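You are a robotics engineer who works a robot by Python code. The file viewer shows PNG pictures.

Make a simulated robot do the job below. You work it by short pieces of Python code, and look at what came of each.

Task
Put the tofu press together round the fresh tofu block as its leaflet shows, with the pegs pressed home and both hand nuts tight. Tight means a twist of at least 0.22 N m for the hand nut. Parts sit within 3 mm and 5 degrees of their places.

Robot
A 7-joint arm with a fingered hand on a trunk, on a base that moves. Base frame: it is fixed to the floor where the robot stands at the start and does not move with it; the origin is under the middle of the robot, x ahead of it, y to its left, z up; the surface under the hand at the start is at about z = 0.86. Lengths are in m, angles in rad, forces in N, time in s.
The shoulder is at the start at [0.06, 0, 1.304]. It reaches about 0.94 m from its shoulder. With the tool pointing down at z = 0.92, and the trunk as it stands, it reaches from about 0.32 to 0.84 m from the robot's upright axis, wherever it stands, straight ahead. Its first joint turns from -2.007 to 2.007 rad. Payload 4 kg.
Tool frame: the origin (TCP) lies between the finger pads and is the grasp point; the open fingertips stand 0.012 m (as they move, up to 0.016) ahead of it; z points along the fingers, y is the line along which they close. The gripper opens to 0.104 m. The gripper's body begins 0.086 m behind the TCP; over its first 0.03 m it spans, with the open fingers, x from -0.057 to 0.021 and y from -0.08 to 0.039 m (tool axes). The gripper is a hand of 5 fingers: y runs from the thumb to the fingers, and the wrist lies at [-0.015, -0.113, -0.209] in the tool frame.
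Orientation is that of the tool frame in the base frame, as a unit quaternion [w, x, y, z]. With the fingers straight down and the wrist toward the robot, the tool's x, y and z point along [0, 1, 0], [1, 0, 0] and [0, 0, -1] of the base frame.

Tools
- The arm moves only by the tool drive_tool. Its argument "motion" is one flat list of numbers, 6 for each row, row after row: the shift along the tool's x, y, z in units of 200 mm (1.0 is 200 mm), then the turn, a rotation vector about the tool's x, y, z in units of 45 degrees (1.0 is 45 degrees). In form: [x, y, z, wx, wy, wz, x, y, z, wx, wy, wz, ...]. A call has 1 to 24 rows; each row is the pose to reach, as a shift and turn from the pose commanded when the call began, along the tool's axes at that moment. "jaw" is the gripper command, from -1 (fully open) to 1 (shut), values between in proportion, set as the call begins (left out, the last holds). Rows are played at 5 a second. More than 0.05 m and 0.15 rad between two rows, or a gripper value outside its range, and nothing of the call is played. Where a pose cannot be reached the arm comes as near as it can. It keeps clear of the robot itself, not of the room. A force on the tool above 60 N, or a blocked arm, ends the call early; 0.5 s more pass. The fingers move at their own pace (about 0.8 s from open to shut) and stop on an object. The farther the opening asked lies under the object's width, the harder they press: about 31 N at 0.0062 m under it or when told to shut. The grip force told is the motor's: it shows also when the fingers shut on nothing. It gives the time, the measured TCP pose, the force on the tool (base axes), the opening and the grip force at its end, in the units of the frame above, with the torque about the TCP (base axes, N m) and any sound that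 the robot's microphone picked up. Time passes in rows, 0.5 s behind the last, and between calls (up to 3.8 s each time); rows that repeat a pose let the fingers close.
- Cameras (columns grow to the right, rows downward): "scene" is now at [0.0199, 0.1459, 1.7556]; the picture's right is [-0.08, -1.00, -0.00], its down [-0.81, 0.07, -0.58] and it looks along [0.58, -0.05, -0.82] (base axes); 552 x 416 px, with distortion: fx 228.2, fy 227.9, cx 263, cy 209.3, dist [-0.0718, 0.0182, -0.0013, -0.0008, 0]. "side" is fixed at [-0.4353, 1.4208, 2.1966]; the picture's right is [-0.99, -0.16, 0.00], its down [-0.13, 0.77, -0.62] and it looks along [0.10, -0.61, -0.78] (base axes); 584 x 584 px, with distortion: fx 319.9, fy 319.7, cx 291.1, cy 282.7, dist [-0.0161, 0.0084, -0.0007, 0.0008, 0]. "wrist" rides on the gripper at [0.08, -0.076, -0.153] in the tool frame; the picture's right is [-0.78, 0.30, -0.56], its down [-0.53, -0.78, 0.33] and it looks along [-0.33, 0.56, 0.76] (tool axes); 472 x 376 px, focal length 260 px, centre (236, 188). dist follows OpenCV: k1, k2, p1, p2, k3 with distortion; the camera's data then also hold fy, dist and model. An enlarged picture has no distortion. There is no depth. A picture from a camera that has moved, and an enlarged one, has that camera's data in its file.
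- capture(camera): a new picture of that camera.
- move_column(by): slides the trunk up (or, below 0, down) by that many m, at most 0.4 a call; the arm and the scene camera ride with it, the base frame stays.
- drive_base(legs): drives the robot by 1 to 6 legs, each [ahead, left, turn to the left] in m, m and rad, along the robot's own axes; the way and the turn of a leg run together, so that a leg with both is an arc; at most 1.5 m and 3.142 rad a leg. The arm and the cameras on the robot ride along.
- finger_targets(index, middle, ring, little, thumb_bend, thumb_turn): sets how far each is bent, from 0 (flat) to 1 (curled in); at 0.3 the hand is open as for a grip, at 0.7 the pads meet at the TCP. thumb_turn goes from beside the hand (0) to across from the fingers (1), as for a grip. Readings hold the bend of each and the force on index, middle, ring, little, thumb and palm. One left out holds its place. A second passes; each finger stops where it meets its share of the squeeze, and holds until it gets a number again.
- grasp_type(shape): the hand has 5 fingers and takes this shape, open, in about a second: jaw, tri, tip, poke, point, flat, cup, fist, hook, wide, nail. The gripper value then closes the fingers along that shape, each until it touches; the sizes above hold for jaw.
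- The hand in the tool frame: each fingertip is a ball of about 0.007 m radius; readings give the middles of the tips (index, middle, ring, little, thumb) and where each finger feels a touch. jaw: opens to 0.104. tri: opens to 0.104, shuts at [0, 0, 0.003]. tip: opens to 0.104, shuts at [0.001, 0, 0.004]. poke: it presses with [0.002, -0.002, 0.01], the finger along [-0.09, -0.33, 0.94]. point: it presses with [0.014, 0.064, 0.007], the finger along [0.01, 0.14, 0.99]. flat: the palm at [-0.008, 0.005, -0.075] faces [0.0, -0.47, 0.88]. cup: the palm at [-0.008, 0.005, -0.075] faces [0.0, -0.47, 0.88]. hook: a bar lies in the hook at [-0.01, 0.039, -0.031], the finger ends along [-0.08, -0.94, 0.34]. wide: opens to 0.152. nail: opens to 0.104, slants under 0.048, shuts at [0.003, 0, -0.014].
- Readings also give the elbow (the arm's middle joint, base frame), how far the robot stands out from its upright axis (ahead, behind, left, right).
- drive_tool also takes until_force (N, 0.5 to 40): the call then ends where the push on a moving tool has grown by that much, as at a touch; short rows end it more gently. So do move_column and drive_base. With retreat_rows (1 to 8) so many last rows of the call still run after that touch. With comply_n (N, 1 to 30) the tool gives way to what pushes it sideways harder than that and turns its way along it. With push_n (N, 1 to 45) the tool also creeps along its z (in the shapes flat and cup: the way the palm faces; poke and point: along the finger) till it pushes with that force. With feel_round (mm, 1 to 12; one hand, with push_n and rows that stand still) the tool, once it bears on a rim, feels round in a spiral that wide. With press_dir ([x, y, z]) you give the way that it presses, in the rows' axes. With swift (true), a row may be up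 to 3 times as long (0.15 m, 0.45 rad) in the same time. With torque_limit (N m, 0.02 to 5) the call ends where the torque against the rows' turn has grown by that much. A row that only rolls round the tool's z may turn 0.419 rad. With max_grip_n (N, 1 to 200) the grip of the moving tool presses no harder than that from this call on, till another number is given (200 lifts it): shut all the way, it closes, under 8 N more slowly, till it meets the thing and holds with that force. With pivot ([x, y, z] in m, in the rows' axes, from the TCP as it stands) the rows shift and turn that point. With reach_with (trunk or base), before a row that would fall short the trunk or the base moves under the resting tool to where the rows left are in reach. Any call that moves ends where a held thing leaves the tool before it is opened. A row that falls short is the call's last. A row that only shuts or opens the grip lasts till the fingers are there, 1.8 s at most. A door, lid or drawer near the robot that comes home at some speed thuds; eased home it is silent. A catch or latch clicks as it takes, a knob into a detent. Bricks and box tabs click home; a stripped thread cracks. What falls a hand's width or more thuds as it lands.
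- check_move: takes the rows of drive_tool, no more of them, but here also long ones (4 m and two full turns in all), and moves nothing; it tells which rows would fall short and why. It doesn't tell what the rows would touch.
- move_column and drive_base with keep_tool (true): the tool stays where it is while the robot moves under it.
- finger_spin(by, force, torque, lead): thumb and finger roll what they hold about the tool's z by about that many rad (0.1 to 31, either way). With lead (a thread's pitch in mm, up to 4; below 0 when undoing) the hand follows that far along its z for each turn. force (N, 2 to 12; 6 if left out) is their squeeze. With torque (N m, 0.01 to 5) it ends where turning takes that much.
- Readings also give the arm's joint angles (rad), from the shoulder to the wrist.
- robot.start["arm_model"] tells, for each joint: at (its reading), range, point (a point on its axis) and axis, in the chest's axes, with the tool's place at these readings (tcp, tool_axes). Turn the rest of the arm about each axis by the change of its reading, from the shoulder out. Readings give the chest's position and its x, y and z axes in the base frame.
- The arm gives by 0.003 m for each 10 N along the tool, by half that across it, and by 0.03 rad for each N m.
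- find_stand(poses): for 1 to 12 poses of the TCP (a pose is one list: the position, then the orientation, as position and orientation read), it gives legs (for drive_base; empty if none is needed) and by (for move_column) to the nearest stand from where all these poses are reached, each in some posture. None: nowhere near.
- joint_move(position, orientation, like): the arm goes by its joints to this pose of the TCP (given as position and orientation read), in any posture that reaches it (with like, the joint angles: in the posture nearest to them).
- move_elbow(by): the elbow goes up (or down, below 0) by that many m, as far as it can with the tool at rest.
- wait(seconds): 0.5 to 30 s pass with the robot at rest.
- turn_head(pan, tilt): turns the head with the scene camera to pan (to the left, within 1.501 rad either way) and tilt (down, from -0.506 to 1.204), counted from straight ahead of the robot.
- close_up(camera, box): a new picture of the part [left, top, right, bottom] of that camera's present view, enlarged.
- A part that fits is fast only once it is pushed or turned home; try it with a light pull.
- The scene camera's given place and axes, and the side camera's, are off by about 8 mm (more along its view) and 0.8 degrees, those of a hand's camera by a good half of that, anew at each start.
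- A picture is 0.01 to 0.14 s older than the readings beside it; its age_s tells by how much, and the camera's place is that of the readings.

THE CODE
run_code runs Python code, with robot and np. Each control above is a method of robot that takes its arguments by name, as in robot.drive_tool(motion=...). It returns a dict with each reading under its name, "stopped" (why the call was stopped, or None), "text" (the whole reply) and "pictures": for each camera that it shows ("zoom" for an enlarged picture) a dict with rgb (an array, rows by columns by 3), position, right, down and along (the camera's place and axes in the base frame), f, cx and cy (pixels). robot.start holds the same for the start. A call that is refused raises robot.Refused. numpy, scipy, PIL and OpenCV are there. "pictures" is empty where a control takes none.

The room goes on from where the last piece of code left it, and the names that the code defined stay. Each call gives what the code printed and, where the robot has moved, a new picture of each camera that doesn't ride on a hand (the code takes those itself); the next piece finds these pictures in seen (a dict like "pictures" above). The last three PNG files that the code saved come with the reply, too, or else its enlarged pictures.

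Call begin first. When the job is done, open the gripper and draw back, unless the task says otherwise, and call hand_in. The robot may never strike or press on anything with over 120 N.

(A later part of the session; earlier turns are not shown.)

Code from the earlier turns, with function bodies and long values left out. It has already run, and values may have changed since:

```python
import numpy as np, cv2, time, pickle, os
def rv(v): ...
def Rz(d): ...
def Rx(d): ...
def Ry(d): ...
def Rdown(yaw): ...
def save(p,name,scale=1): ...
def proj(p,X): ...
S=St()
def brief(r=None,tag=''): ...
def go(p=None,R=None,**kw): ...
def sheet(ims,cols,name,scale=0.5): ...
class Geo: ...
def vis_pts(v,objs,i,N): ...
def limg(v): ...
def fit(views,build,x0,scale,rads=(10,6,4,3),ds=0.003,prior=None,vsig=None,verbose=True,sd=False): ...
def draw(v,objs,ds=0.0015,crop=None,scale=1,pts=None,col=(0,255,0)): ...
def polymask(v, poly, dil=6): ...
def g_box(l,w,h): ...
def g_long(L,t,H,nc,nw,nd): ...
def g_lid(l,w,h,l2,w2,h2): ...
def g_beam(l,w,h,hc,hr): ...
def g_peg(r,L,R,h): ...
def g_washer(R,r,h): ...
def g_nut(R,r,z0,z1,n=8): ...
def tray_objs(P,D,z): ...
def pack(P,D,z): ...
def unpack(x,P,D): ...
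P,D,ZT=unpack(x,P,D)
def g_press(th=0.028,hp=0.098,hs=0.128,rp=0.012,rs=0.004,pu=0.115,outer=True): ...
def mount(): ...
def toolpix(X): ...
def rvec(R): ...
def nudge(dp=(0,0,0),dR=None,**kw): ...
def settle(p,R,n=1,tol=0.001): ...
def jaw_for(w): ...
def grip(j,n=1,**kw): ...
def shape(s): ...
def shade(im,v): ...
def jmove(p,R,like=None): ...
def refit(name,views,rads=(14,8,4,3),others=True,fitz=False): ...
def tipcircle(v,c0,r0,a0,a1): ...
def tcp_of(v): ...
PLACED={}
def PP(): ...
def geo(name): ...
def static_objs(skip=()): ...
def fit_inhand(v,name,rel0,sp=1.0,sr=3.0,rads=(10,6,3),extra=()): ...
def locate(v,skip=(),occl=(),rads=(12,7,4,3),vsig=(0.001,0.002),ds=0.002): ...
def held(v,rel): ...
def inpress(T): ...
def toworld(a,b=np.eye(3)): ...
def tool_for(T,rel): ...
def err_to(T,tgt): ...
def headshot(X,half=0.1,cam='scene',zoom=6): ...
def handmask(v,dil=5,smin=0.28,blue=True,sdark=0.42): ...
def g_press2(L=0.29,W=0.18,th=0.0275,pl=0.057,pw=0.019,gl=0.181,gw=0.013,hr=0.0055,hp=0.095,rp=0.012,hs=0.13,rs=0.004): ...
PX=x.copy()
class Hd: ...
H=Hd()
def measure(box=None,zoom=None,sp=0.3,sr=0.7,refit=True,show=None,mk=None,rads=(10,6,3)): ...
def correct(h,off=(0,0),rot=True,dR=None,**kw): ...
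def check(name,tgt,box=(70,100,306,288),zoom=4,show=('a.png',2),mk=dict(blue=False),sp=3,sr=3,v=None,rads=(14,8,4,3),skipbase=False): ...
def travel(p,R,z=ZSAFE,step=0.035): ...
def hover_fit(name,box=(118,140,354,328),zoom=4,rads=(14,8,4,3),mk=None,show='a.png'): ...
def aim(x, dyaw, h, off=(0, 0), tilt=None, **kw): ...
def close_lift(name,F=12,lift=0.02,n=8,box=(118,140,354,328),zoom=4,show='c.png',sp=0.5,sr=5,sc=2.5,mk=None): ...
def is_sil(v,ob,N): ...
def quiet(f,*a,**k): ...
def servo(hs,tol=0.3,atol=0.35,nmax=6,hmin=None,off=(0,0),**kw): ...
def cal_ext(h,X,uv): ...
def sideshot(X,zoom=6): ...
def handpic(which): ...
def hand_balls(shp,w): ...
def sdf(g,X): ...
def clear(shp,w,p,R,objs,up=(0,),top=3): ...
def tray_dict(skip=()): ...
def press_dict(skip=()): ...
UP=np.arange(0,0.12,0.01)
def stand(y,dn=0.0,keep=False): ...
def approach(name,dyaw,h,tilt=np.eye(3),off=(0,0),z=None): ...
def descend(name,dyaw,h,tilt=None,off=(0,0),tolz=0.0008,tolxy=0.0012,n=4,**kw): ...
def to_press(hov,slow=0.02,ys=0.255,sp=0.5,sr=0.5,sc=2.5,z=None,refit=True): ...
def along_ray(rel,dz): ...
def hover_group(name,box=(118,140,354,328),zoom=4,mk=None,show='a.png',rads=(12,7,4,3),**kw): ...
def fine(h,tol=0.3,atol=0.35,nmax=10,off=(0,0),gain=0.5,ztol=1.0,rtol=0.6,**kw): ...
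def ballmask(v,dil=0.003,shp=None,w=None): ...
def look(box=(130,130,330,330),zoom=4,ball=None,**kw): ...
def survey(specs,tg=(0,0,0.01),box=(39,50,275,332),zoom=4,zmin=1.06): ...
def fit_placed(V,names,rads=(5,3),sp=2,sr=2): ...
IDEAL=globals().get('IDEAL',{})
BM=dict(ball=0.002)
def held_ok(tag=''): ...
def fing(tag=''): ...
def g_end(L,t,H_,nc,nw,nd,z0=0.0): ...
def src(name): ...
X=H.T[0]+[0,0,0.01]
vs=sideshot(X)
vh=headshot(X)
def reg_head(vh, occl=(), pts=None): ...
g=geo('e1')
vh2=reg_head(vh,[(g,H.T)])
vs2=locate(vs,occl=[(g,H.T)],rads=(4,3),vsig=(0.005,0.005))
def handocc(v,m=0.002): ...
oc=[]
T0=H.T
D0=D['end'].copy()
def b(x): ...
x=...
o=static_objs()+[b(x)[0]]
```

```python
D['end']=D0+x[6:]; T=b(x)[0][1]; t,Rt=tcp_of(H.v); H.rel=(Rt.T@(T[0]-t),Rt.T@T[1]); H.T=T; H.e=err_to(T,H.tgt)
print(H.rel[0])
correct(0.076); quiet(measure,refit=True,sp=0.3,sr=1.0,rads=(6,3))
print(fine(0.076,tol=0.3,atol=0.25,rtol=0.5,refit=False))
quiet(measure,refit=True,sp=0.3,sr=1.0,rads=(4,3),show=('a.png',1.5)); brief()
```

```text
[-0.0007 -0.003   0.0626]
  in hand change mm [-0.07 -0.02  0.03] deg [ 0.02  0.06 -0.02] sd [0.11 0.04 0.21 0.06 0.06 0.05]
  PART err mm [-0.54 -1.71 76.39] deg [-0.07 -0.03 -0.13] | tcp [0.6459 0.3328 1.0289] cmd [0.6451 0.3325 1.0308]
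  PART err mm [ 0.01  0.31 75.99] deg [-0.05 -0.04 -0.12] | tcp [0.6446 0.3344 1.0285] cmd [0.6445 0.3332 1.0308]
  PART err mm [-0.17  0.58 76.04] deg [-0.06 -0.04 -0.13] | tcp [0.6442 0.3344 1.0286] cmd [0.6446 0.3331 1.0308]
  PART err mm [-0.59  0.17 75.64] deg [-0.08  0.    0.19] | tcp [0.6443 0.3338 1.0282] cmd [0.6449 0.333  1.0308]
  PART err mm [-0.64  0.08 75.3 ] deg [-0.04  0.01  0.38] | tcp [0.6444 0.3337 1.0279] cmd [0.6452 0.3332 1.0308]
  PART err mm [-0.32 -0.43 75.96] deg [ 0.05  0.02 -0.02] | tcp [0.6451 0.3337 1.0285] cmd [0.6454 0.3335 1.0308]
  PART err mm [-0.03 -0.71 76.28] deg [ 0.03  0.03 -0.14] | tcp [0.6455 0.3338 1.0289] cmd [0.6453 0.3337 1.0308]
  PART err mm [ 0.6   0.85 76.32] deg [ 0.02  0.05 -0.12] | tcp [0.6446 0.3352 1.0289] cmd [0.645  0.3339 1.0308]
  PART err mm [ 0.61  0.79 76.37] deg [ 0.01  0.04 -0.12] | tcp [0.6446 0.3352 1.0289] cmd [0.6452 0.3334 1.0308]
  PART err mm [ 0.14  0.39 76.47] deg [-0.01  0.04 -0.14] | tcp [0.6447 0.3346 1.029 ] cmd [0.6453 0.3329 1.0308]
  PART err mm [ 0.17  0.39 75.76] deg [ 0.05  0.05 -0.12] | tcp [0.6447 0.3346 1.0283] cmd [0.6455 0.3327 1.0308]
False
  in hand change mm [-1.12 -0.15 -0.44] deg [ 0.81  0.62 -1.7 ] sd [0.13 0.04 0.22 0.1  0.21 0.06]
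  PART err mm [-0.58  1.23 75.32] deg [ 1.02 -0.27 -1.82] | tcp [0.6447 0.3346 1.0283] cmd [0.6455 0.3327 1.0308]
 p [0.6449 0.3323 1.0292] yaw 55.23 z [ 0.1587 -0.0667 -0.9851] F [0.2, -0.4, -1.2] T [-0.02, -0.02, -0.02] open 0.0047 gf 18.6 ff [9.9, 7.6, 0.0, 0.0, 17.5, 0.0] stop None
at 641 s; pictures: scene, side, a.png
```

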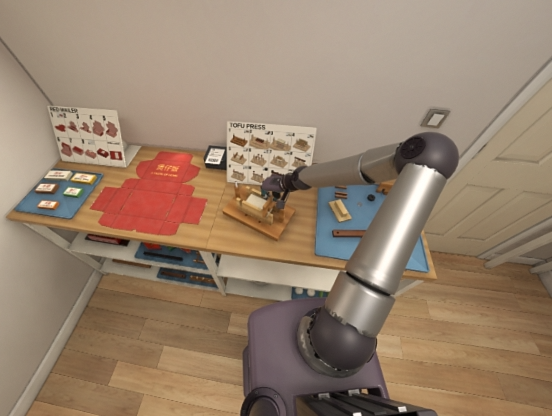

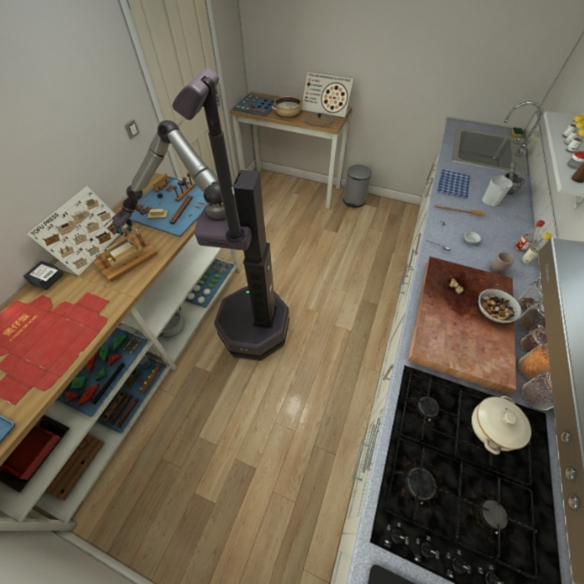

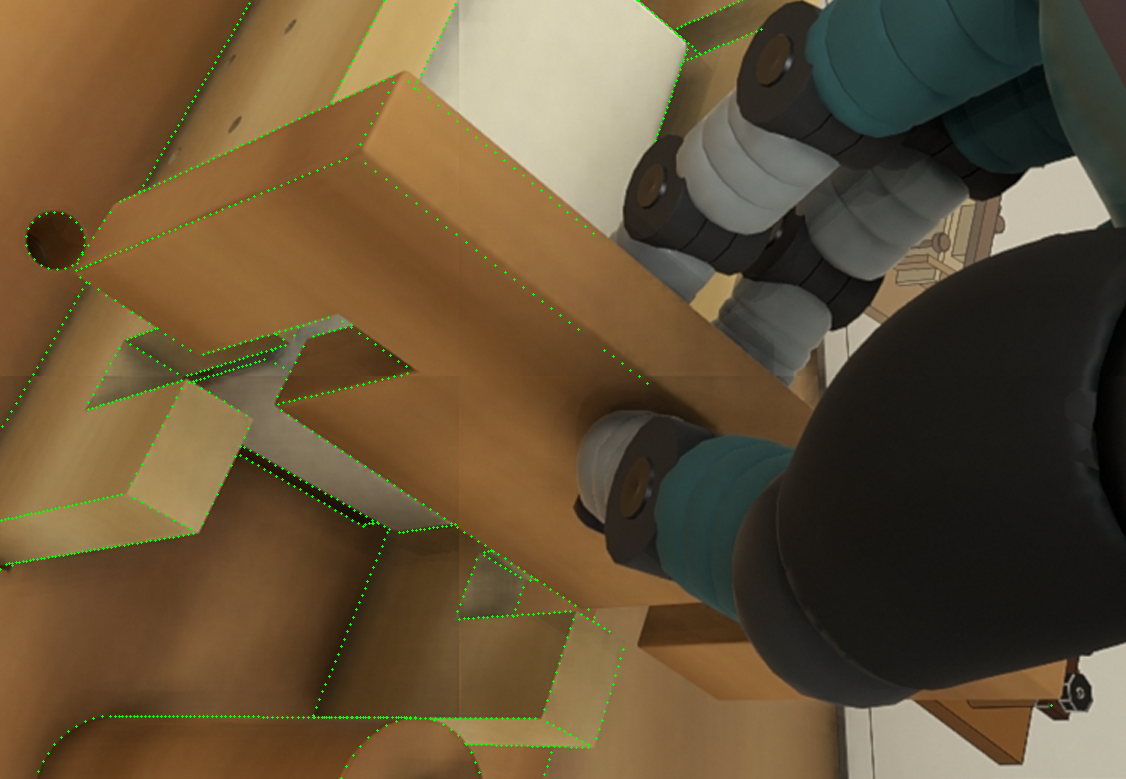

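```python
def occ_static(skip=()):
    oc=[]
    for g1,T1 in static_objs(skip):
        g2=Geo(); g2.box=g1.box; g2.cyl=g1.cyl; oc.append((g2,T1))
    return oc
def handocc(v,shp='tri',w=0.012,m=0.002):
    B=hand_balls(shp,w); t,Rt=tcp_of(H.v); C=B[:,:3]@Rt.T+t; mk=np.zeros(v['rgb'].shape[:2],np.uint8)
    for c,r in zip(C,B[:,3]):
        d=(c-v['position'])@np.array(v['along']); u=proj(v,c)[0]; cv2.circle(mk,(int(u[0]),int(u[1])),int((r+m)*v['f']/d)+1,1,-1)
    return mk>0
def three(shp='tri',w=0.012,rads=(6,4,3),show=True,sp=2,sr=2):
    g=geo(H.name); X=H.T[0]+[0,0,0.01]; vs=sideshot(X); vh=headshot(X)
    vh2=quiet(reg_head,vh,[(g,H.T)]); vs2=quiet(locate,vs,occl=[(g,H.T)],rads=(4,3),vsig=(0.005,0.005))
    vh2['mask']=handocc(vh2,shp,w); vs2['mask']=handocc(vs2,shp,w); oc=occ_static(); T0=H.T
    b=lambda x:[(g,(T0[0]+x[:3],rv(np.radians(x[3:6]))@T0[1]))]+oc
    x,_=fit([H.v,vh2,vs2],b,np.zeros(6),[0.001]*3+[1]*3,rads=rads,ds=0.001,prior=[sp]*3+[sr]*3)
    T=b(x)[0][1]; t,Rt=tcp_of(H.v); H.rel=(Rt.T@(T[0]-t),Rt.T@T[1]); H.T=T; H.e=err_to(T,H.tgt)
    print('  3V change',(x*np.r_[[1000]*3,[1]*3]).round(2),'ERR',H.e[0].round(2),H.e[1].round(2))
    if show:
        o=static_objs()+[(g,T)]; k=[len(o)-1]
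        ims=[draw(H.v,o,scale=1.2,crop=k),draw(vh2,o,scale=3,crop=k),draw(vs2,o,scale=3,crop=k)]
        hh=max(i.shape[0] for i in ims); save(np.hstack([np.pad(i,((0,hh-i.shape[0]),(0,4),(0,0))) for i in ims]),'a.png')
    return H.e
quiet(measure,refit=True,sp=1.5,sr=2.0,rads=(14,10,6,3)); three(); brief()
```

```text
in hand change mm [-0.39 -0.01  0.5 ] deg [-0.25  0.75  0.19] sd [0.16 0.05 0.31 0.07 0.08 0.05]
  PART err mm [-0.81  1.55 75.82] deg [ 1.5   0.37 -1.64] | tcp [0.6447 0.3346 1.0283] cmd [0.6455 0.3327 1.0308]
  shift (np.float64(8.058610737713556), 10, 17)
  fit: n 1332 median px 0.22 in 1px 0.93
  3V change [ 0.19  0.03 -0.3  -0.11  0.01  0.03] ERR [-0.68  1.41 75.52] [ 1.44  0.47 -1.61]
 p [0.6449 0.3323 1.0292] yaw 55.23 z [ 0.1587 -0.0667 -0.9851] F [0.2, -0.4, -1.2] T [-0.02, -0.02, -0.02] open 0.0047 gf 18.6 ff [9.9, 7.6, 0.0, 0.0, 17.5, 0.0] stop None
at 641 s; pictures: a.png
```

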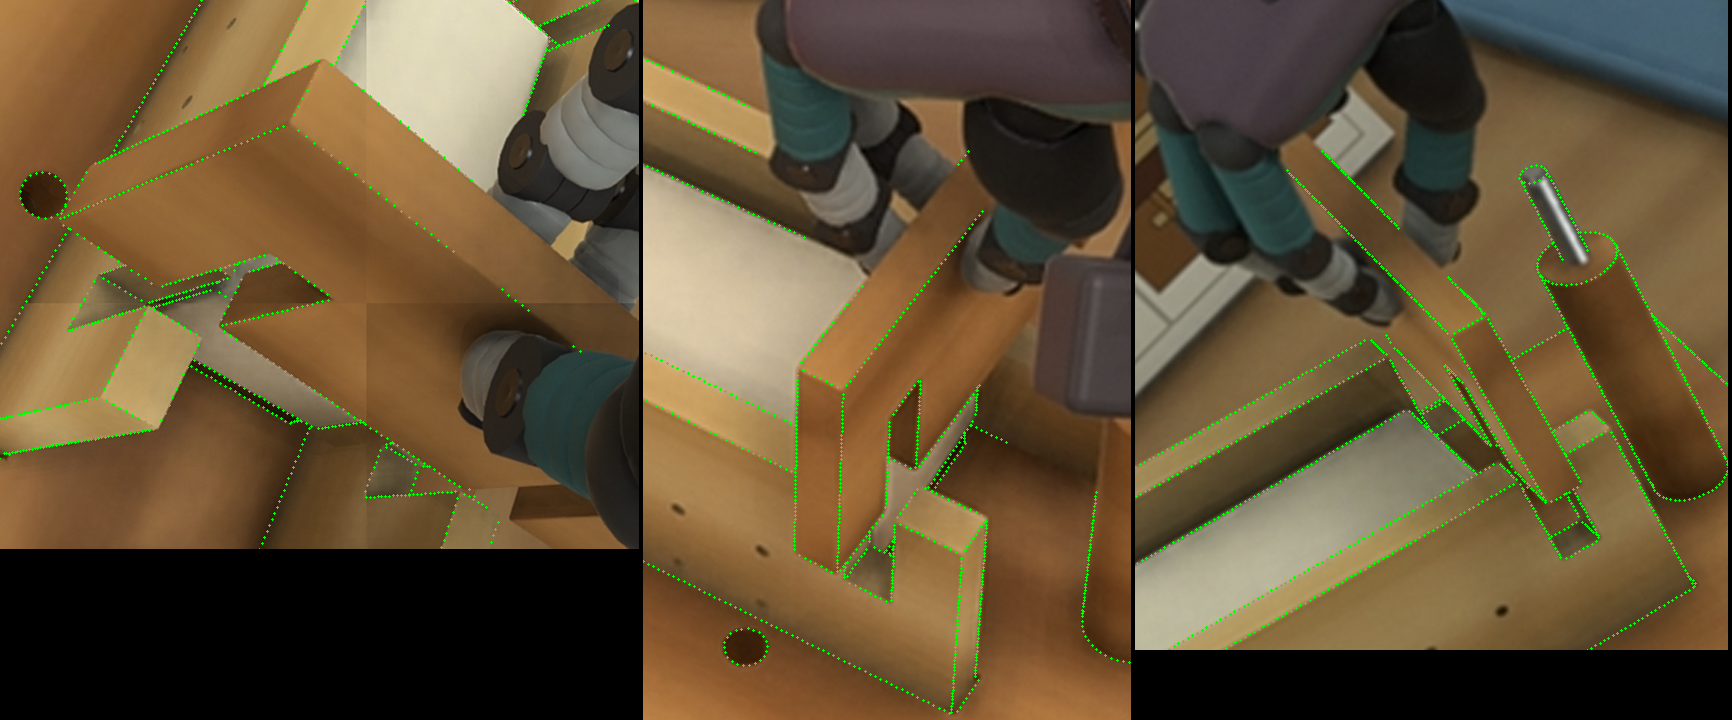

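```python
MK=dict(sp=0.7,sr=1.5,rads=(12,7,4,3))
ok=fine(0.075,tol=0.4,atol=0.3,rtol=0.6,refit=True,nmax=7,**MK); print(ok)
if ok:
    r=nudge([0,0,-0.012],step=0.0007,until_force=2.5); brief()
    quiet(measure,refit=True,show=('a.png',1.2),**MK)
```

```text
in hand change mm [ 0.04 -0.18  0.17] deg [-0.11  0.35  1.44] sd [0.16 0.05 0.3  0.07 0.07 0.05]
  PART err mm [-1.1  -0.19 75.96] deg [0.24 0.53 1.16] | tcp [0.6442 0.334  1.0283] cmd [0.6447 0.333  1.0305]
  in hand change mm [-0.01  0.    0.  ] deg [0.   0.01 0.  ] sd [0.16 0.05 0.3  0.08 0.07 0.05]
  PART err mm [-1.01 -0.6  75.96] deg [0.13 0.48 1.05] | tcp [0.6445 0.3339 1.0283] cmd [0.6449 0.3334 1.0305]
  in hand change mm [ 0.65 -0.1   0.2 ] deg [-0.05 -0.69 -0.07] sd [0.19 0.05 0.32 0.08 0.07 0.06]
  PART err mm [ 1.09  0.01 75.47] deg [-0.51 -0.46 -0.54] | tcp [0.6443 0.3358 1.0276] cmd [0.6449 0.3338 1.0305]
  in hand change mm [ 0.05 -0.01 -0.04] deg [-0.02 -0.01  0.02] sd [0.16 0.05 0.3  0.07 0.07 0.05]
  PART err mm [ 0.5  -0.51 75.37] deg [-0.03 -0.1  -0.02] | tcp [0.645  0.335  1.0277] cmd [0.645  0.3334 1.0306]
  in hand change mm [-0.03 -0.09  0.07] deg [-0.07  0.18  0.64] sd [0.16 0.05 0.3  0.07 0.07 0.05]
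  PART err mm [-0.1  -0.18 75.41] deg [0.09 0.07 0.61] | tcp [0.6444 0.3348 1.0276] cmd [0.6446 0.3333 1.0306]
  in hand change mm [0.01 0.   0.01] deg [ 0.   -0.01  0.01] sd [0.16 0.05 0.3  0.07 0.07 0.05]
  PART err mm [-0.59 -0.09 75.65] deg [0.13 0.07 0.34] | tcp [0.6441 0.3344 1.0279] cmd [0.6446 0.3335 1.0306]
  in hand change mm [-0.01  0.    0.02] deg [ 0.01 -0.    0.  ] sd [0.16 0.05 0.3  0.07 0.07 0.05]
  PART err mm [-0.19  0.3  75.67] deg [0.17 0.09 0.14] | tcp [0.6441 0.335  1.0279] cmd [0.6448 0.3338 1.0306]
True
 p [0.6434 0.3329 1.0164] yaw 54.92 z [ 0.1741 -0.07   -0.9822] F [0.0, 0.2, -1.2] T [0.01, 0.0, -0.01] open 0.0047 gf 17.8 ff [8.5, 8.7, 0.0, 0.0, 17.1, 0.1] stop None 
  in hand change mm [ 0.34 -0.46  0.43] deg [-0.02 -0.74  0.28] sd [0.15 0.05 0.29 0.07 0.07 0.05]
  PART err mm [-0.06 -0.1  64.99] deg [-0.47 -0.31  0.41] | tcp [0.6442 0.3354 1.0168] cmd [0.6448 0.3338 1.0186]
at 649 s; pictures: scene, side, a.png
```

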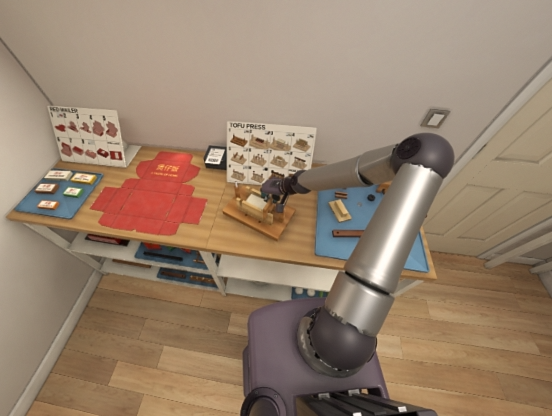

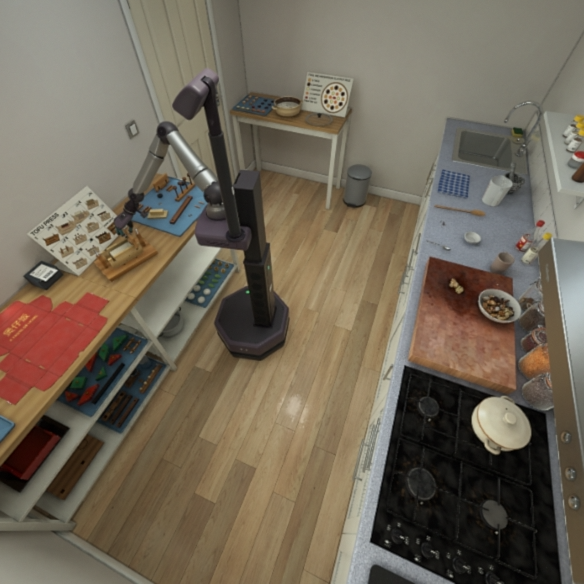

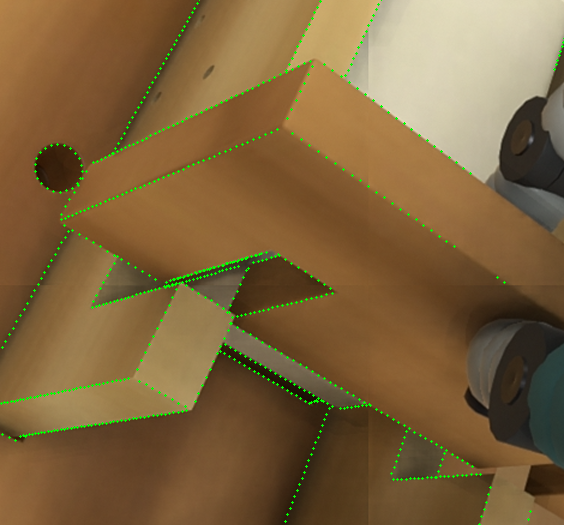

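```python
r=nudge([0,0,-0.025],step=0.002,until_force=2.5); brief()
quiet(measure,refit=True,show=('a.png',1.2),**MK)
```

```text
p [0.6435 0.3333 0.9929] yaw 54.92 z [ 0.1741 -0.07   -0.9822] F [0.1, -0.5, -1.1] T [0.01, -0.03, -0.02] open 0.0047 gf 18.1 ff [7.9, 9.1, 0.1, 0.0, 17.0, 0.1] stop None 
  in hand change mm [-1.    0.68 -0.03] deg [0.13 0.25 0.56] sd [0.15 0.07 0.34 0.07 0.1  0.06]
  PART err mm [ 0.67  0.81 40.25] deg [-0.23 -0.28  0.96] | tcp [0.6448 0.3358 0.9921] cmd [0.6448 0.3338 0.9936]
at 652 s; pictures: scene, side, a.png
```

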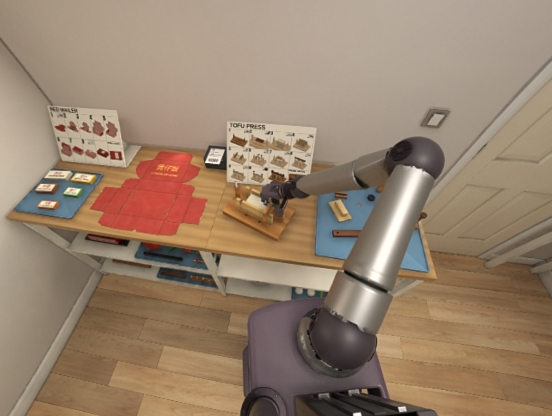

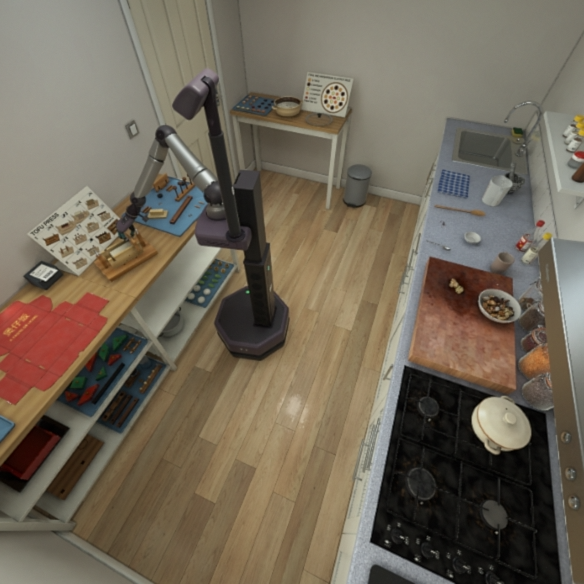

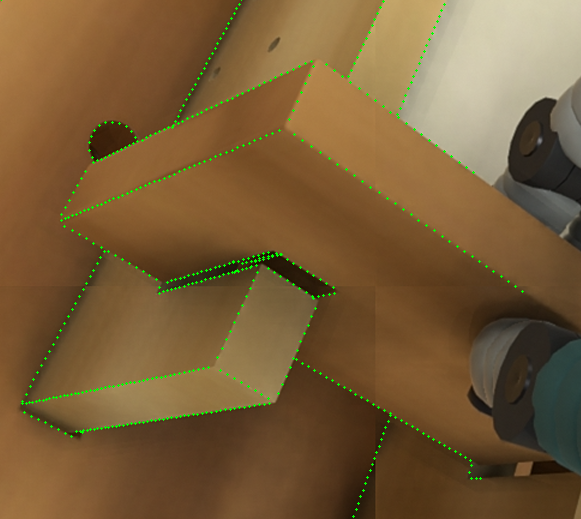

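```python
ok=fine(0.0395,tol=0.4,atol=0.35,rtol=0.6,refit=True,nmax=7,**MK); print(ok); brief()
if ok:
    r=nudge([0,0,-0.012],step=0.0007,until_force=2.5); brief()
    quiet(measure,refit=True,show=('a.png',1.2),**MK)
```

```text
in hand change mm [-0.52 -0.49  0.11] deg [-0.25  0.65 -0.29] sd [0.16 0.07 0.35 0.07 0.1  0.06]
  PART err mm [-0.28  0.56 39.92] deg [-0.42  0.08 -0.32] | tcp [0.6445 0.3357 0.9915] cmd [0.645  0.3334 0.9936]
  in hand change mm [0.53 0.13 0.25] deg [ 0.12 -0.73 -0.23] sd [0.16 0.07 0.35 0.07 0.1  0.06]
  PART err mm [ 0.31 -0.6  39.16] deg [-0.56 -0.2  -0.57] | tcp [0.6457 0.3354 0.9906] cmd [0.6455 0.3332 0.9937]
  in hand change mm [-0.38  0.05 -0.5 ] deg [-0.    0.55 -0.37] sd [0.15 0.07 0.35 0.07 0.1  0.06]
  PART err mm [ 0.49  0.27 39.1 ] deg [ 0.31 -0.12 -0.67] | tcp [0.6457 0.3355 0.9911] cmd [0.6454 0.333  0.9937]
  in hand change mm [0.75 0.19 0.16] deg [ 0.13 -0.73  0.37] sd [0.16 0.07 0.35 0.07 0.1  0.06]
  PART err mm [ 0.58  0.22 39.84] deg [-0.2  -0.68  0.39] | tcp [0.6449 0.3352 0.9917] cmd [0.6454 0.3326 0.9937]
  in hand change mm [-0.14  0.46 -0.31] deg [0.33 0.31 0.33] sd [0.16 0.08 0.38 0.07 0.11 0.06]
  PART err mm [-0.8  -0.39 39.81] deg [ 0.13 -0.36  0.29] | tcp [0.645  0.3337 0.992 ] cmd [0.6456 0.3327 0.9937]
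  in hand change mm [-0.36 -0.3   0.32] deg [-0.24  0.23  0.49] sd [0.15 0.07 0.34 0.06 0.1  0.06]
  PART err mm [ 0.39 -0.32 40.03] deg [0.15 0.03 0.74] | tcp [0.646  0.3351 0.9918] cmd [0.6458 0.3334 0.9937]
  in hand change mm [-0.07  0.06 -0.  ] deg [0.06 0.07 0.05] sd [0.15 0.07 0.35 0.07 0.1  0.06]
  PART err mm [ 0.73  0.15 39.43] deg [0.26 0.03 0.5 ] | tcp [0.6459 0.3356 0.9912] cmd [0.6456 0.3334 0.9937]
False
 p [0.6459 0.3344 0.9928] yaw 53.92 z [ 0.1673 -0.0716 -0.9833] F [0.2, -0.4, -1.4] T [0.0, 0.04, 0.02] open 0.0049 gf 18.1 ff [8.0, 8.9, 0.0, 0.0, 16.9, 0.1] stop None
at 656 s; pictures: scene, side, 1456_zoom.png, 1457_zoom.png, 1458_zoom.png
```

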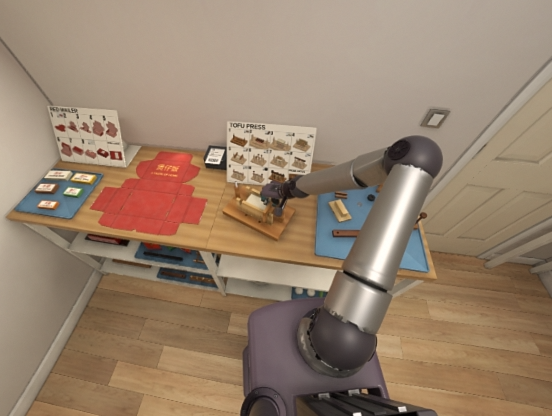

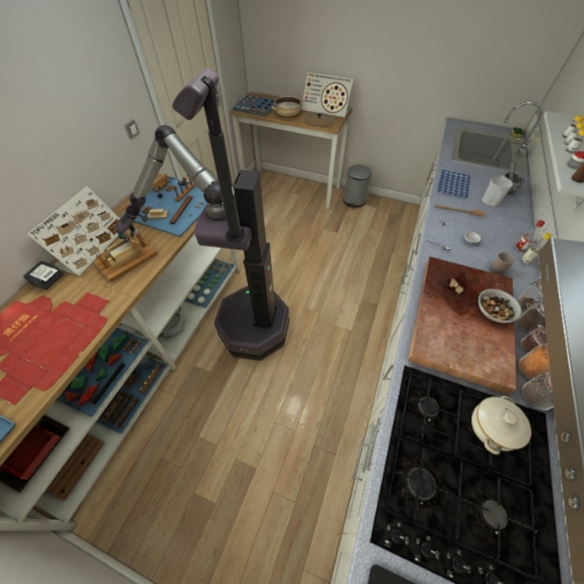

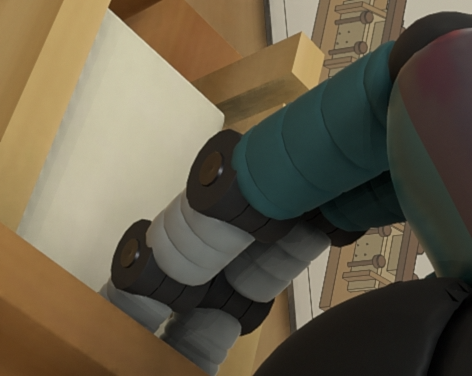

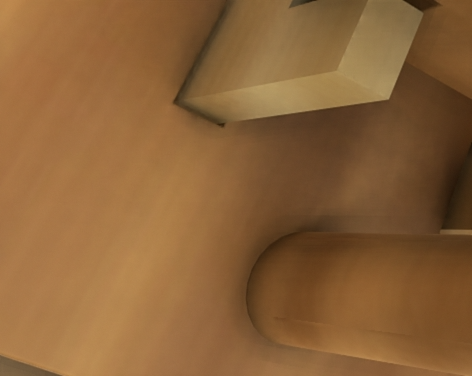

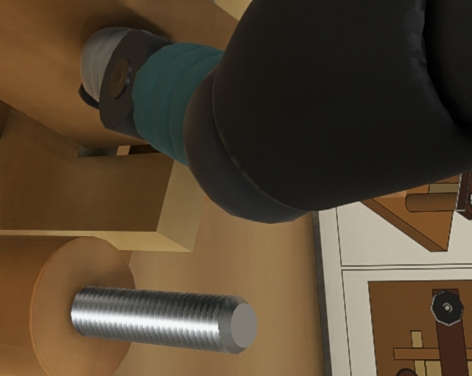

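```python
r=nudge([-0.0001,-0.0002,-0.012],step=0.0007,until_force=2.5); brief()
quiet(measure,refit=True,show=('a.png',1.2),**MK)
```

```text
p [0.646  0.3334 0.9799] yaw 53.81 z [ 0.1684 -0.0742 -0.9829] F [-0.8, -0.6, -1.6] T [0.0, 0.04, 0.0] open 0.0047 gf 18.1 ff [7.5, 8.0, 0.0, 0.1, 16.4, 0.0] stop None 
  in hand change mm [-0.2  -0.76 -0.04] deg [-0.77  0.62 -0.31] sd [0.14 0.07 0.33 0.07 0.1  0.07]
  PART err mm [-0.76  0.64 27.74] deg [ 0.73  1.11 -0.01] | tcp [0.6453 0.3353 0.9797] cmd [0.6455 0.3332 0.9817]
at 661 s; pictures: scene, side, a.png
```

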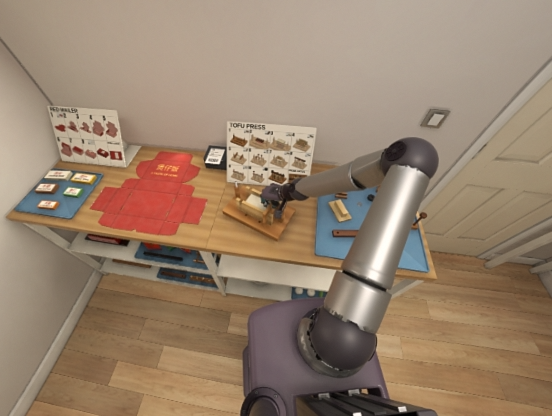

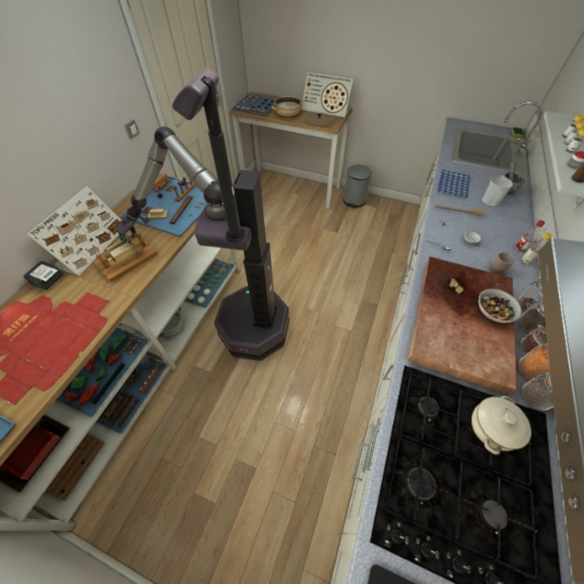

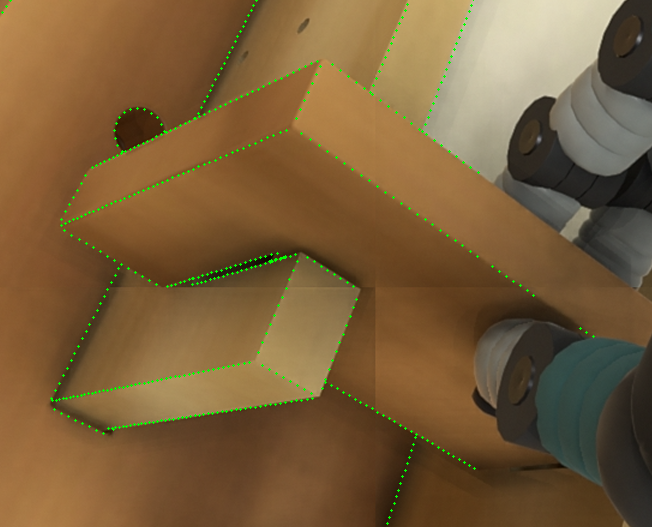

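```python
t,Rt=tcp_of(H.v)
for dz in (0.018,0.021,0.024):
    for w in (0.012,0.019): print(dz,w,clear('tri',w,t-[0,0,dz],Rt,press_dict(),UP,top=4))
r=nudge([0,0,-0.020],step=0.0015,until_force=3); brief()
quiet(measure,refit=True,show=('a.png',1.2),**MK)
```

```text
0.018 0.012 [(5.6, 'tofu', 'index'), (6.2, 'l2', 'index'), (6.3, 'posts', 'thumb'), (27.9, 'l1', 'middle')]
0.018 0.019 [(4.9, 'posts', 'thumb'), (5.7, 'tofu', 'index'), (6.4, 'l2', 'index'), (27.8, 'l1', 'middle')]
0.021 0.012 [(2.6, 'tofu', 'index'), (5.2, 'l2', 'index'), (6.0, 'posts', 'thumb'), (27.9, 'l1', 'middle')]
0.021 0.019 [(2.7, 'tofu', 'index'), (4.6, 'posts', 'thumb'), (5.3, 'l2', 'index'), (27.8, 'l1', 'middle')]
0.024 0.012 [(-0.4, 'tofu', 'index'), (4.8, 'l2', 'index'), (5.8, 'posts', 'thumb'), (27.9, 'l1', 'middle')]
0.024 0.019 [(-0.3, 'tofu', 'index'), (4.6, 'posts', 'thumb'), (4.8, 'l2', 'index'), (27.8, 'l1', 'middle')]
 p [0.6459 0.333  0.9604] yaw 53.81 z [ 0.1684 -0.0742 -0.9829] F [-1.2, -1.4, 0.3] T [-0.01, 0.0, 0.0] open 0.0052 gf 18.1 ff [8.1, 7.8, 0.1, 0.0, 17.2, 0.0] stop None 
  in hand change mm [-0.25  0.44  0.58] deg [ 0.86  0.26 -0.14] sd [0.16 0.08 0.36 0.07 0.11 0.07]
  PART err mm [-0.82  0.39  7.81] deg [ 1.09  0.45 -0.2 ] | tcp [0.6454 0.3348 0.9591] cmd [0.6455 0.3332 0.9617]
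at 664 s; pictures: scene, side, a.png
```

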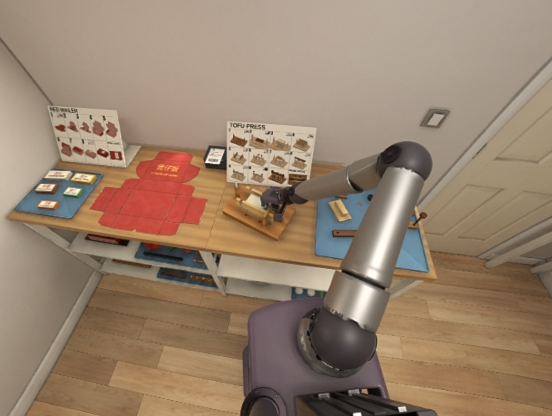

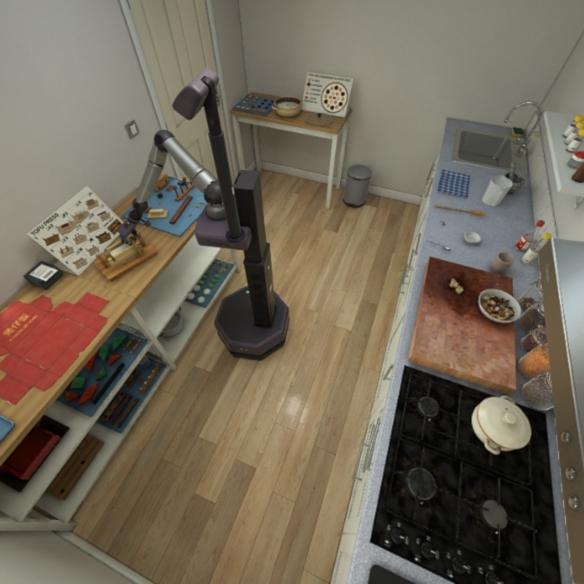

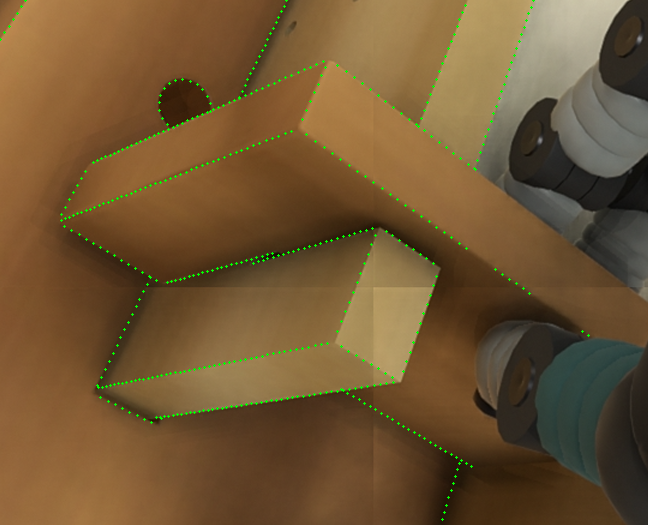

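```python
r=grip(jaw_for(0.019),n=4); brief(); fing()
r=nudge([0,0,0.02],step=0.004,until_force=3); brief()
r=nudge([0,0,0.03],step=0.01,hold=1); brief()
T=quiet(check,'e1',H.tgt,box=(79,140,315,328),mk=BM,rads=(12,7,4,3),show=('a.png',1.2))
```

```text
p [0.6459 0.3333 0.9603] yaw 53.81 z [ 0.1684 -0.0742 -0.9829] F [0.02, -0.26, 0.01] T [0.0, 0.0, 0.03] open 0.018 gf 0.0 ff [0.1, 0.1, 0.0, 0.0, 0.1, 0.0] stop None 
 t 665.7 open 0.018 gf 0.0 [0.1, 0.1, 0.0, 0.0, 0.1, 0.0] [ 8.7 16.5  4. ] [-8.7 16.5  3.4] [ -0.2 -18.3   3.4]
 p [0.6461 0.3335 0.9779] yaw 53.81 z [ 0.1684 -0.0742 -0.9829] F [0.9, -0.8, 0.6] T [0.04, -0.05, -0.01] open 0.018 gf 0.1 ff [0.1, 0.0, 0.0, 0.1, 0.0, 0.0] stop None 
 p [0.6459 0.3344 1.0096] yaw 53.81 z [ 0.1684 -0.0742 -0.9829] F [-0.4, 0.8, -0.3] T [-0.02, 0.01, -0.01] open 0.018 gf 0.1 ff [0.1, 0.0, 0.0, 0.0, 0.0, 0.0] stop None 
  CHECK e1 mm [ 1.64 -1.95 -0.41] deg [-0.9  -1.13 -0.42] sd [0.29 0.11 0.58 0.07 0.16 0.07]
at 669 s; pictures: scene, side, a.png
```

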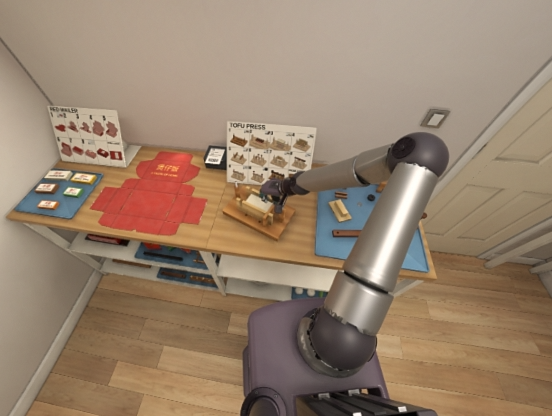

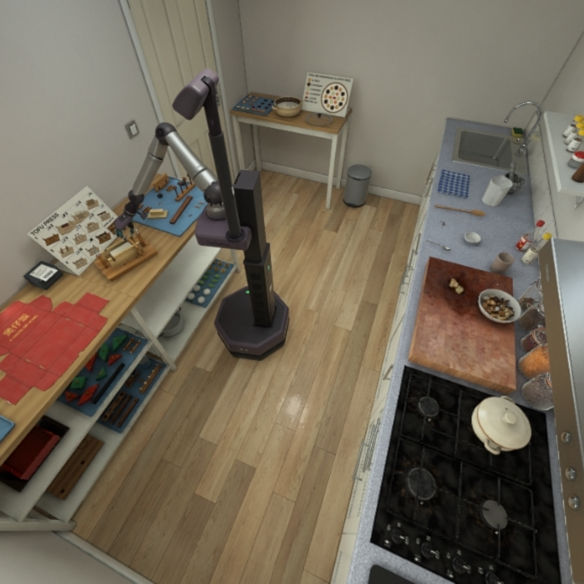

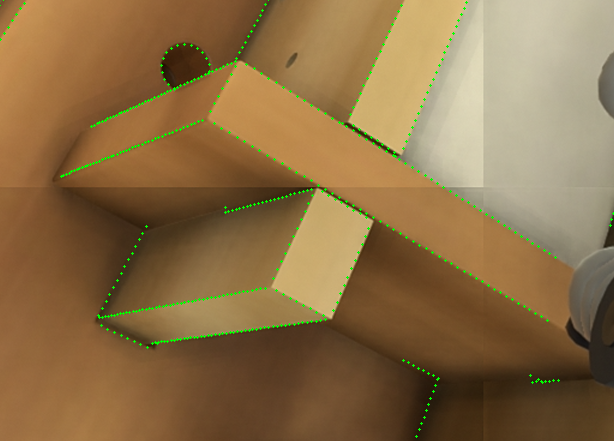

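```python
PLACED['e1']=(H.tgt[0].copy(),Rz(90)); IDEAL['e1']=(np.array([-0.0655,0,0.0]),Rz(90))
go([S.cp[0],S.cp[1],1.09],step=0.03)
V=survey([(-35,0,0,0.36),(10,-5,-15,0.38),(50,0,0,0.36)],(-0.03,0,0.03))
V,out=fit_placed(V,['e1','l1','l2','tofu'])
PLACED.update(out)
sheet([draw(v,static_objs()) for v in V],3,'a.png',0.7)
```

```text
e1 mm [ 0.33 -0.42  0.34] deg [-0.13  0.05 -0.09] sd [0.05 0.04 0.05 0.04 0.05 0.02]
  l1 mm [ 0.44 -0.22  0.17] deg [-0.11 -0.01  0.05] sd [0.07 0.05 0.05 0.04 0.05 0.02]
  l2 mm [ 0.51 -0.36  0.23] deg [-0.16 -0.01 -0.09] sd [0.05 0.04 0.04 0.04 0.04 0.01]
  tofu mm [0.38 1.28 1.09] deg [0.38 0.29 0.53] sd [0.07 0.05 0.07 0.08 0.11 0.05]
at 680 s; pictures: scene, side, a.png
```

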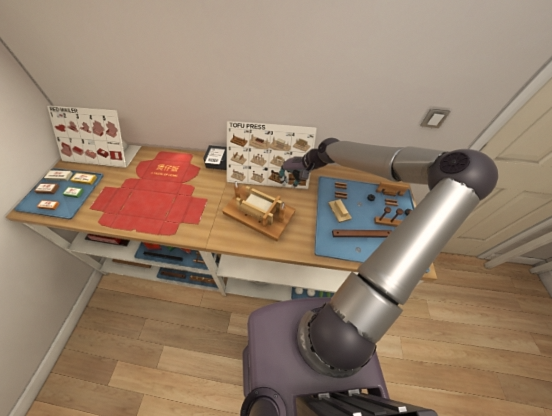

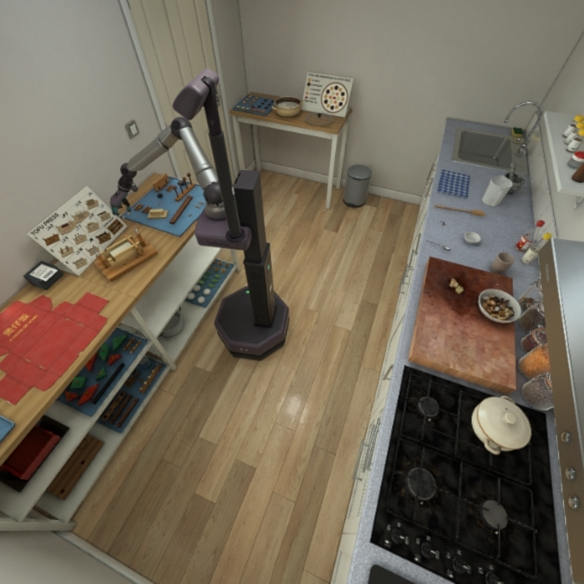

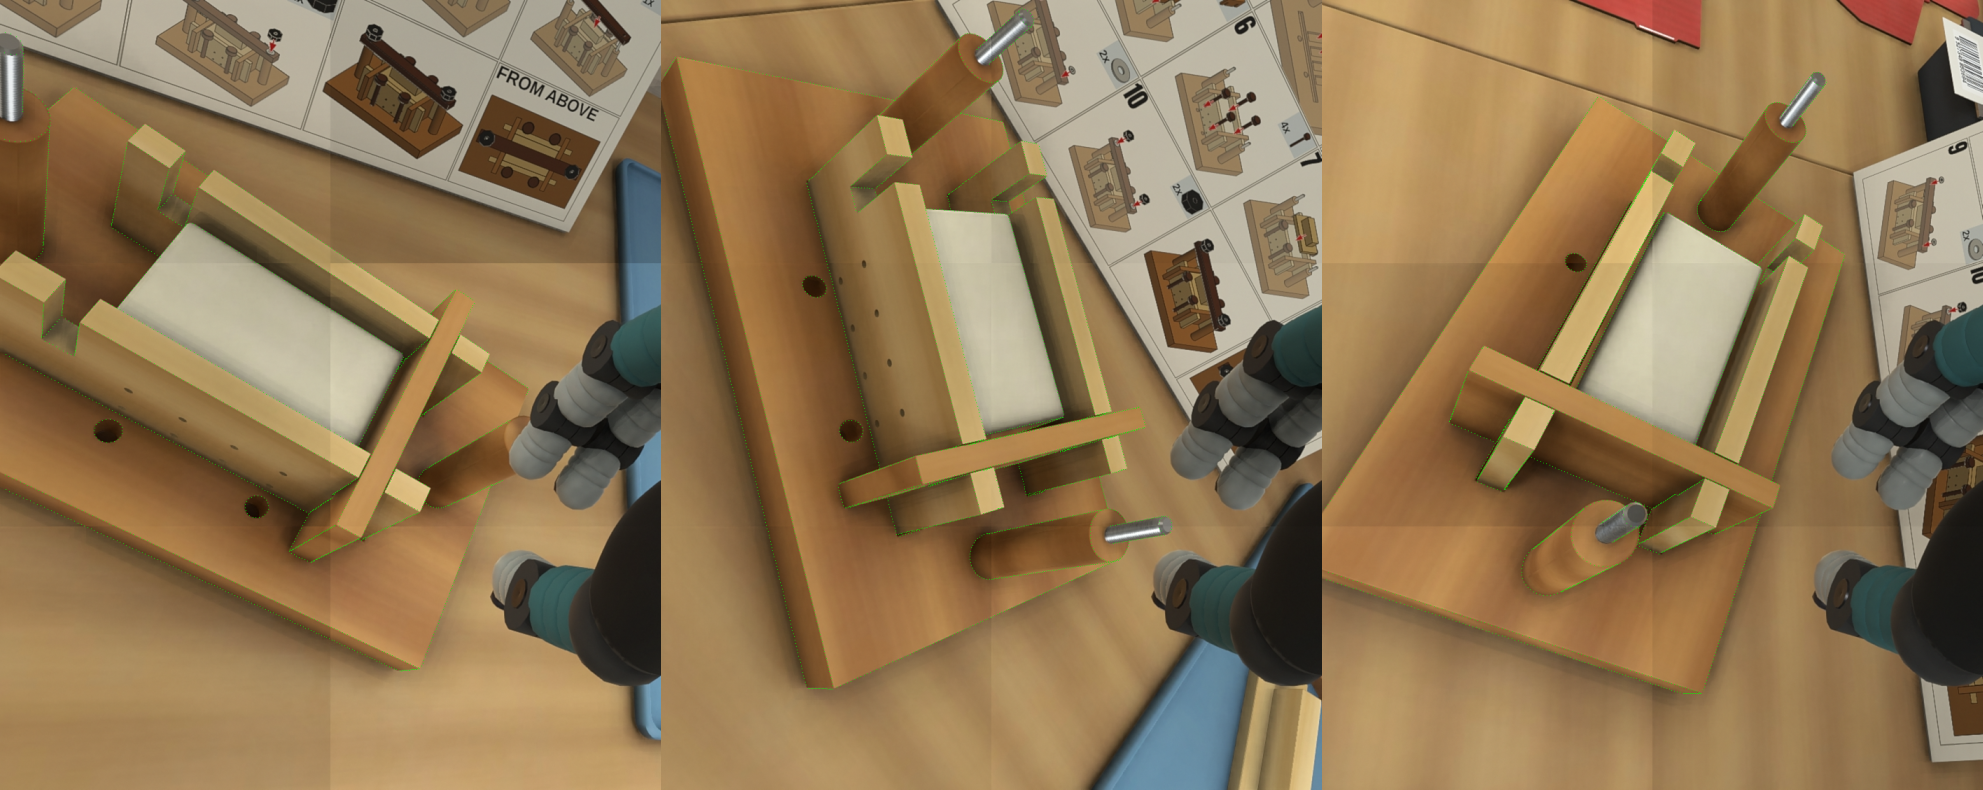

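```python
PY=PX[3]
res=[]
for offx in (-0.008,-0.0125,-0.016,-0.019):
  for ty in (8,12,16,20):
    for tx in (0,-5,5):
      R=Rdown(PY)@Ry(ty)@Rx(tx)
      for foot in (0.007,):
        p=toworld((0.066,offx,0.0635+foot))[0]
        c=min(clear('tri',w,p,R,press_dict(),UP,top=1)[0] for w in (0.012,0.018))
        c2=clear('tri',0.018,p,R,press_dict(),UP,top=3)
        res.append((c[0],offx,ty,tx,c2))
for r in sorted(res,reverse=True)[:14]: print(r)
print(UP)
```

```text
(3.7, -0.0125, 12, -5, [(3.7, 'posts', 'index'), (3.8, 'tofu', 'thumb'), (4.3, 'l1', 'middle')])
(3.6, -0.0125, 16, -5, [(4.0, 'tofu', 'thumb'), (4.2, 'l1', 'middle'), (4.3, 'posts', 'index')])
(3.3, -0.008, 20, -5, [(3.3, 'posts', 'index'), (4.2, 'tofu', 'thumb'), (7.9, 'l1', 'middle')])
(3.1, -0.0125, 20, -5, [(3.8, 'l1', 'middle'), (4.2, 'tofu', 'thumb'), (5.0, 'posts', 'index')])
(3.0, -0.0125, 8, -5, [(3.0, 'posts', 'index'), (3.7, 'tofu', 'thumb'), (4.4, 'l1', 'middle')])
(2.9, -0.008, 16, -5, [(2.9, 'posts', 'index'), (4.0, 'tofu', 'thumb'), (8.3, 'l1', 'middle')])
(2.6, -0.0125, 20, 0, [(2.6, 'posts', 'index'), (4.3, 'l1', 'middle'), (5.9, 'tofu', 'thumb')])
(2.5, -0.008, 12, -5, [(2.5, 'posts', 'index'), (3.8, 'tofu', 'thumb'), (8.7, 'l1', 'middle')])
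(2.1, -0.008, 8, -5, [(2.1, 'posts', 'index'), (3.7, 'tofu', 'thumb'), (8.9, 'l1', 'middle')])
(1.6, -0.0125, 16, 0, [(1.6, 'posts', 'index'), (4.4, 'l1', 'middle'), (5.7, 'tofu', 'thumb')])
(1.0, -0.016, 20, 5, [(2.1, 'l1', 'middle'), (2.1, 'posts', 'index'), (7.7, 'tofu', 'thumb')])
(1.0, -0.016, 8, 0, [(1.1, 'l1', 'middle'), (1.4, 'posts', 'index'), (5.5, 'tofu', 'thumb')])
(0.9, -0.016, 16, 5, [(1.0, 'posts', 'index'), (1.9, 'l1', 'middle'), (7.5, 'tofu', 'thumb')])
(0.9, -0.016, 8, -5, [(0.9, 'l1', 'middle'), (3.7, 'tofu', 'thumb'), (4.3, 'posts', 'index')])
[0.   0.01 0.02 0.03 0.04 0.05 0.06 0.07 0.08 0.09 0.1  0.11]
at 680 s; pictures: none, as the robot has not moved
```

```python
go([S.cp[0],S.cp[1],1.13],Rdown(20),step=0.035)
stand(0.0)
grip(jaw_for(0.04),n=2)
p,R=approach('e2',-90,0.064,Ry(16),(-0.0125,0),z=1.12)
print(clear('tri',0.04,p,R,tray_dict(),UP,top=4))
go([p[0],p[1],p[2]+0.07],hold=1,step=0.02)
KW=dict(box=(39,140,315,328),zoom=4,mk=BM)
x=hover_fit('e2',**KW); print(x,P['e2']); brief()
```

```text
base at [-0.0047, 0.001, 1.2862]
[(13.0, 'e2', 'ring'), (90.4, 'n2', 'thumb'), (99.6, 'n1', 'thumb'), (109.9, 'p4', 'wrist')]
  fit: n 252 median px 0.14 in 1px 0.98
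  refit e2 [ 0.766  -0.2927 75.6831  0.8645] shift mm [-0.2  0.2] sd [0.1734 0.0394 0.0502 0.4702]
  part in tool frame [-26.3   1.4 135.3] tips [[0.0094, 0.0265, 0.0041], [-0.0084, 0.0277, 0.0036], [-0.0012, -0.0281, 0.003]]
[ 0.766  -0.2927 75.6831  0.8645] [ 0.7662 -0.2929 75.6067]
 p [ 0.7623 -0.3044  1.0029] yaw -14.61 z [ 0.0699  0.2594 -0.9632] F [0.2, 0.8, 0.3] T [0.01, -0.01, -0.01] open 0.0366 gf 0.1 ff [0.0, 0.1, 0.0, 0.0, 0.0, 0.1] stop None
at 690 s; pictures: scene, side, a.png
```

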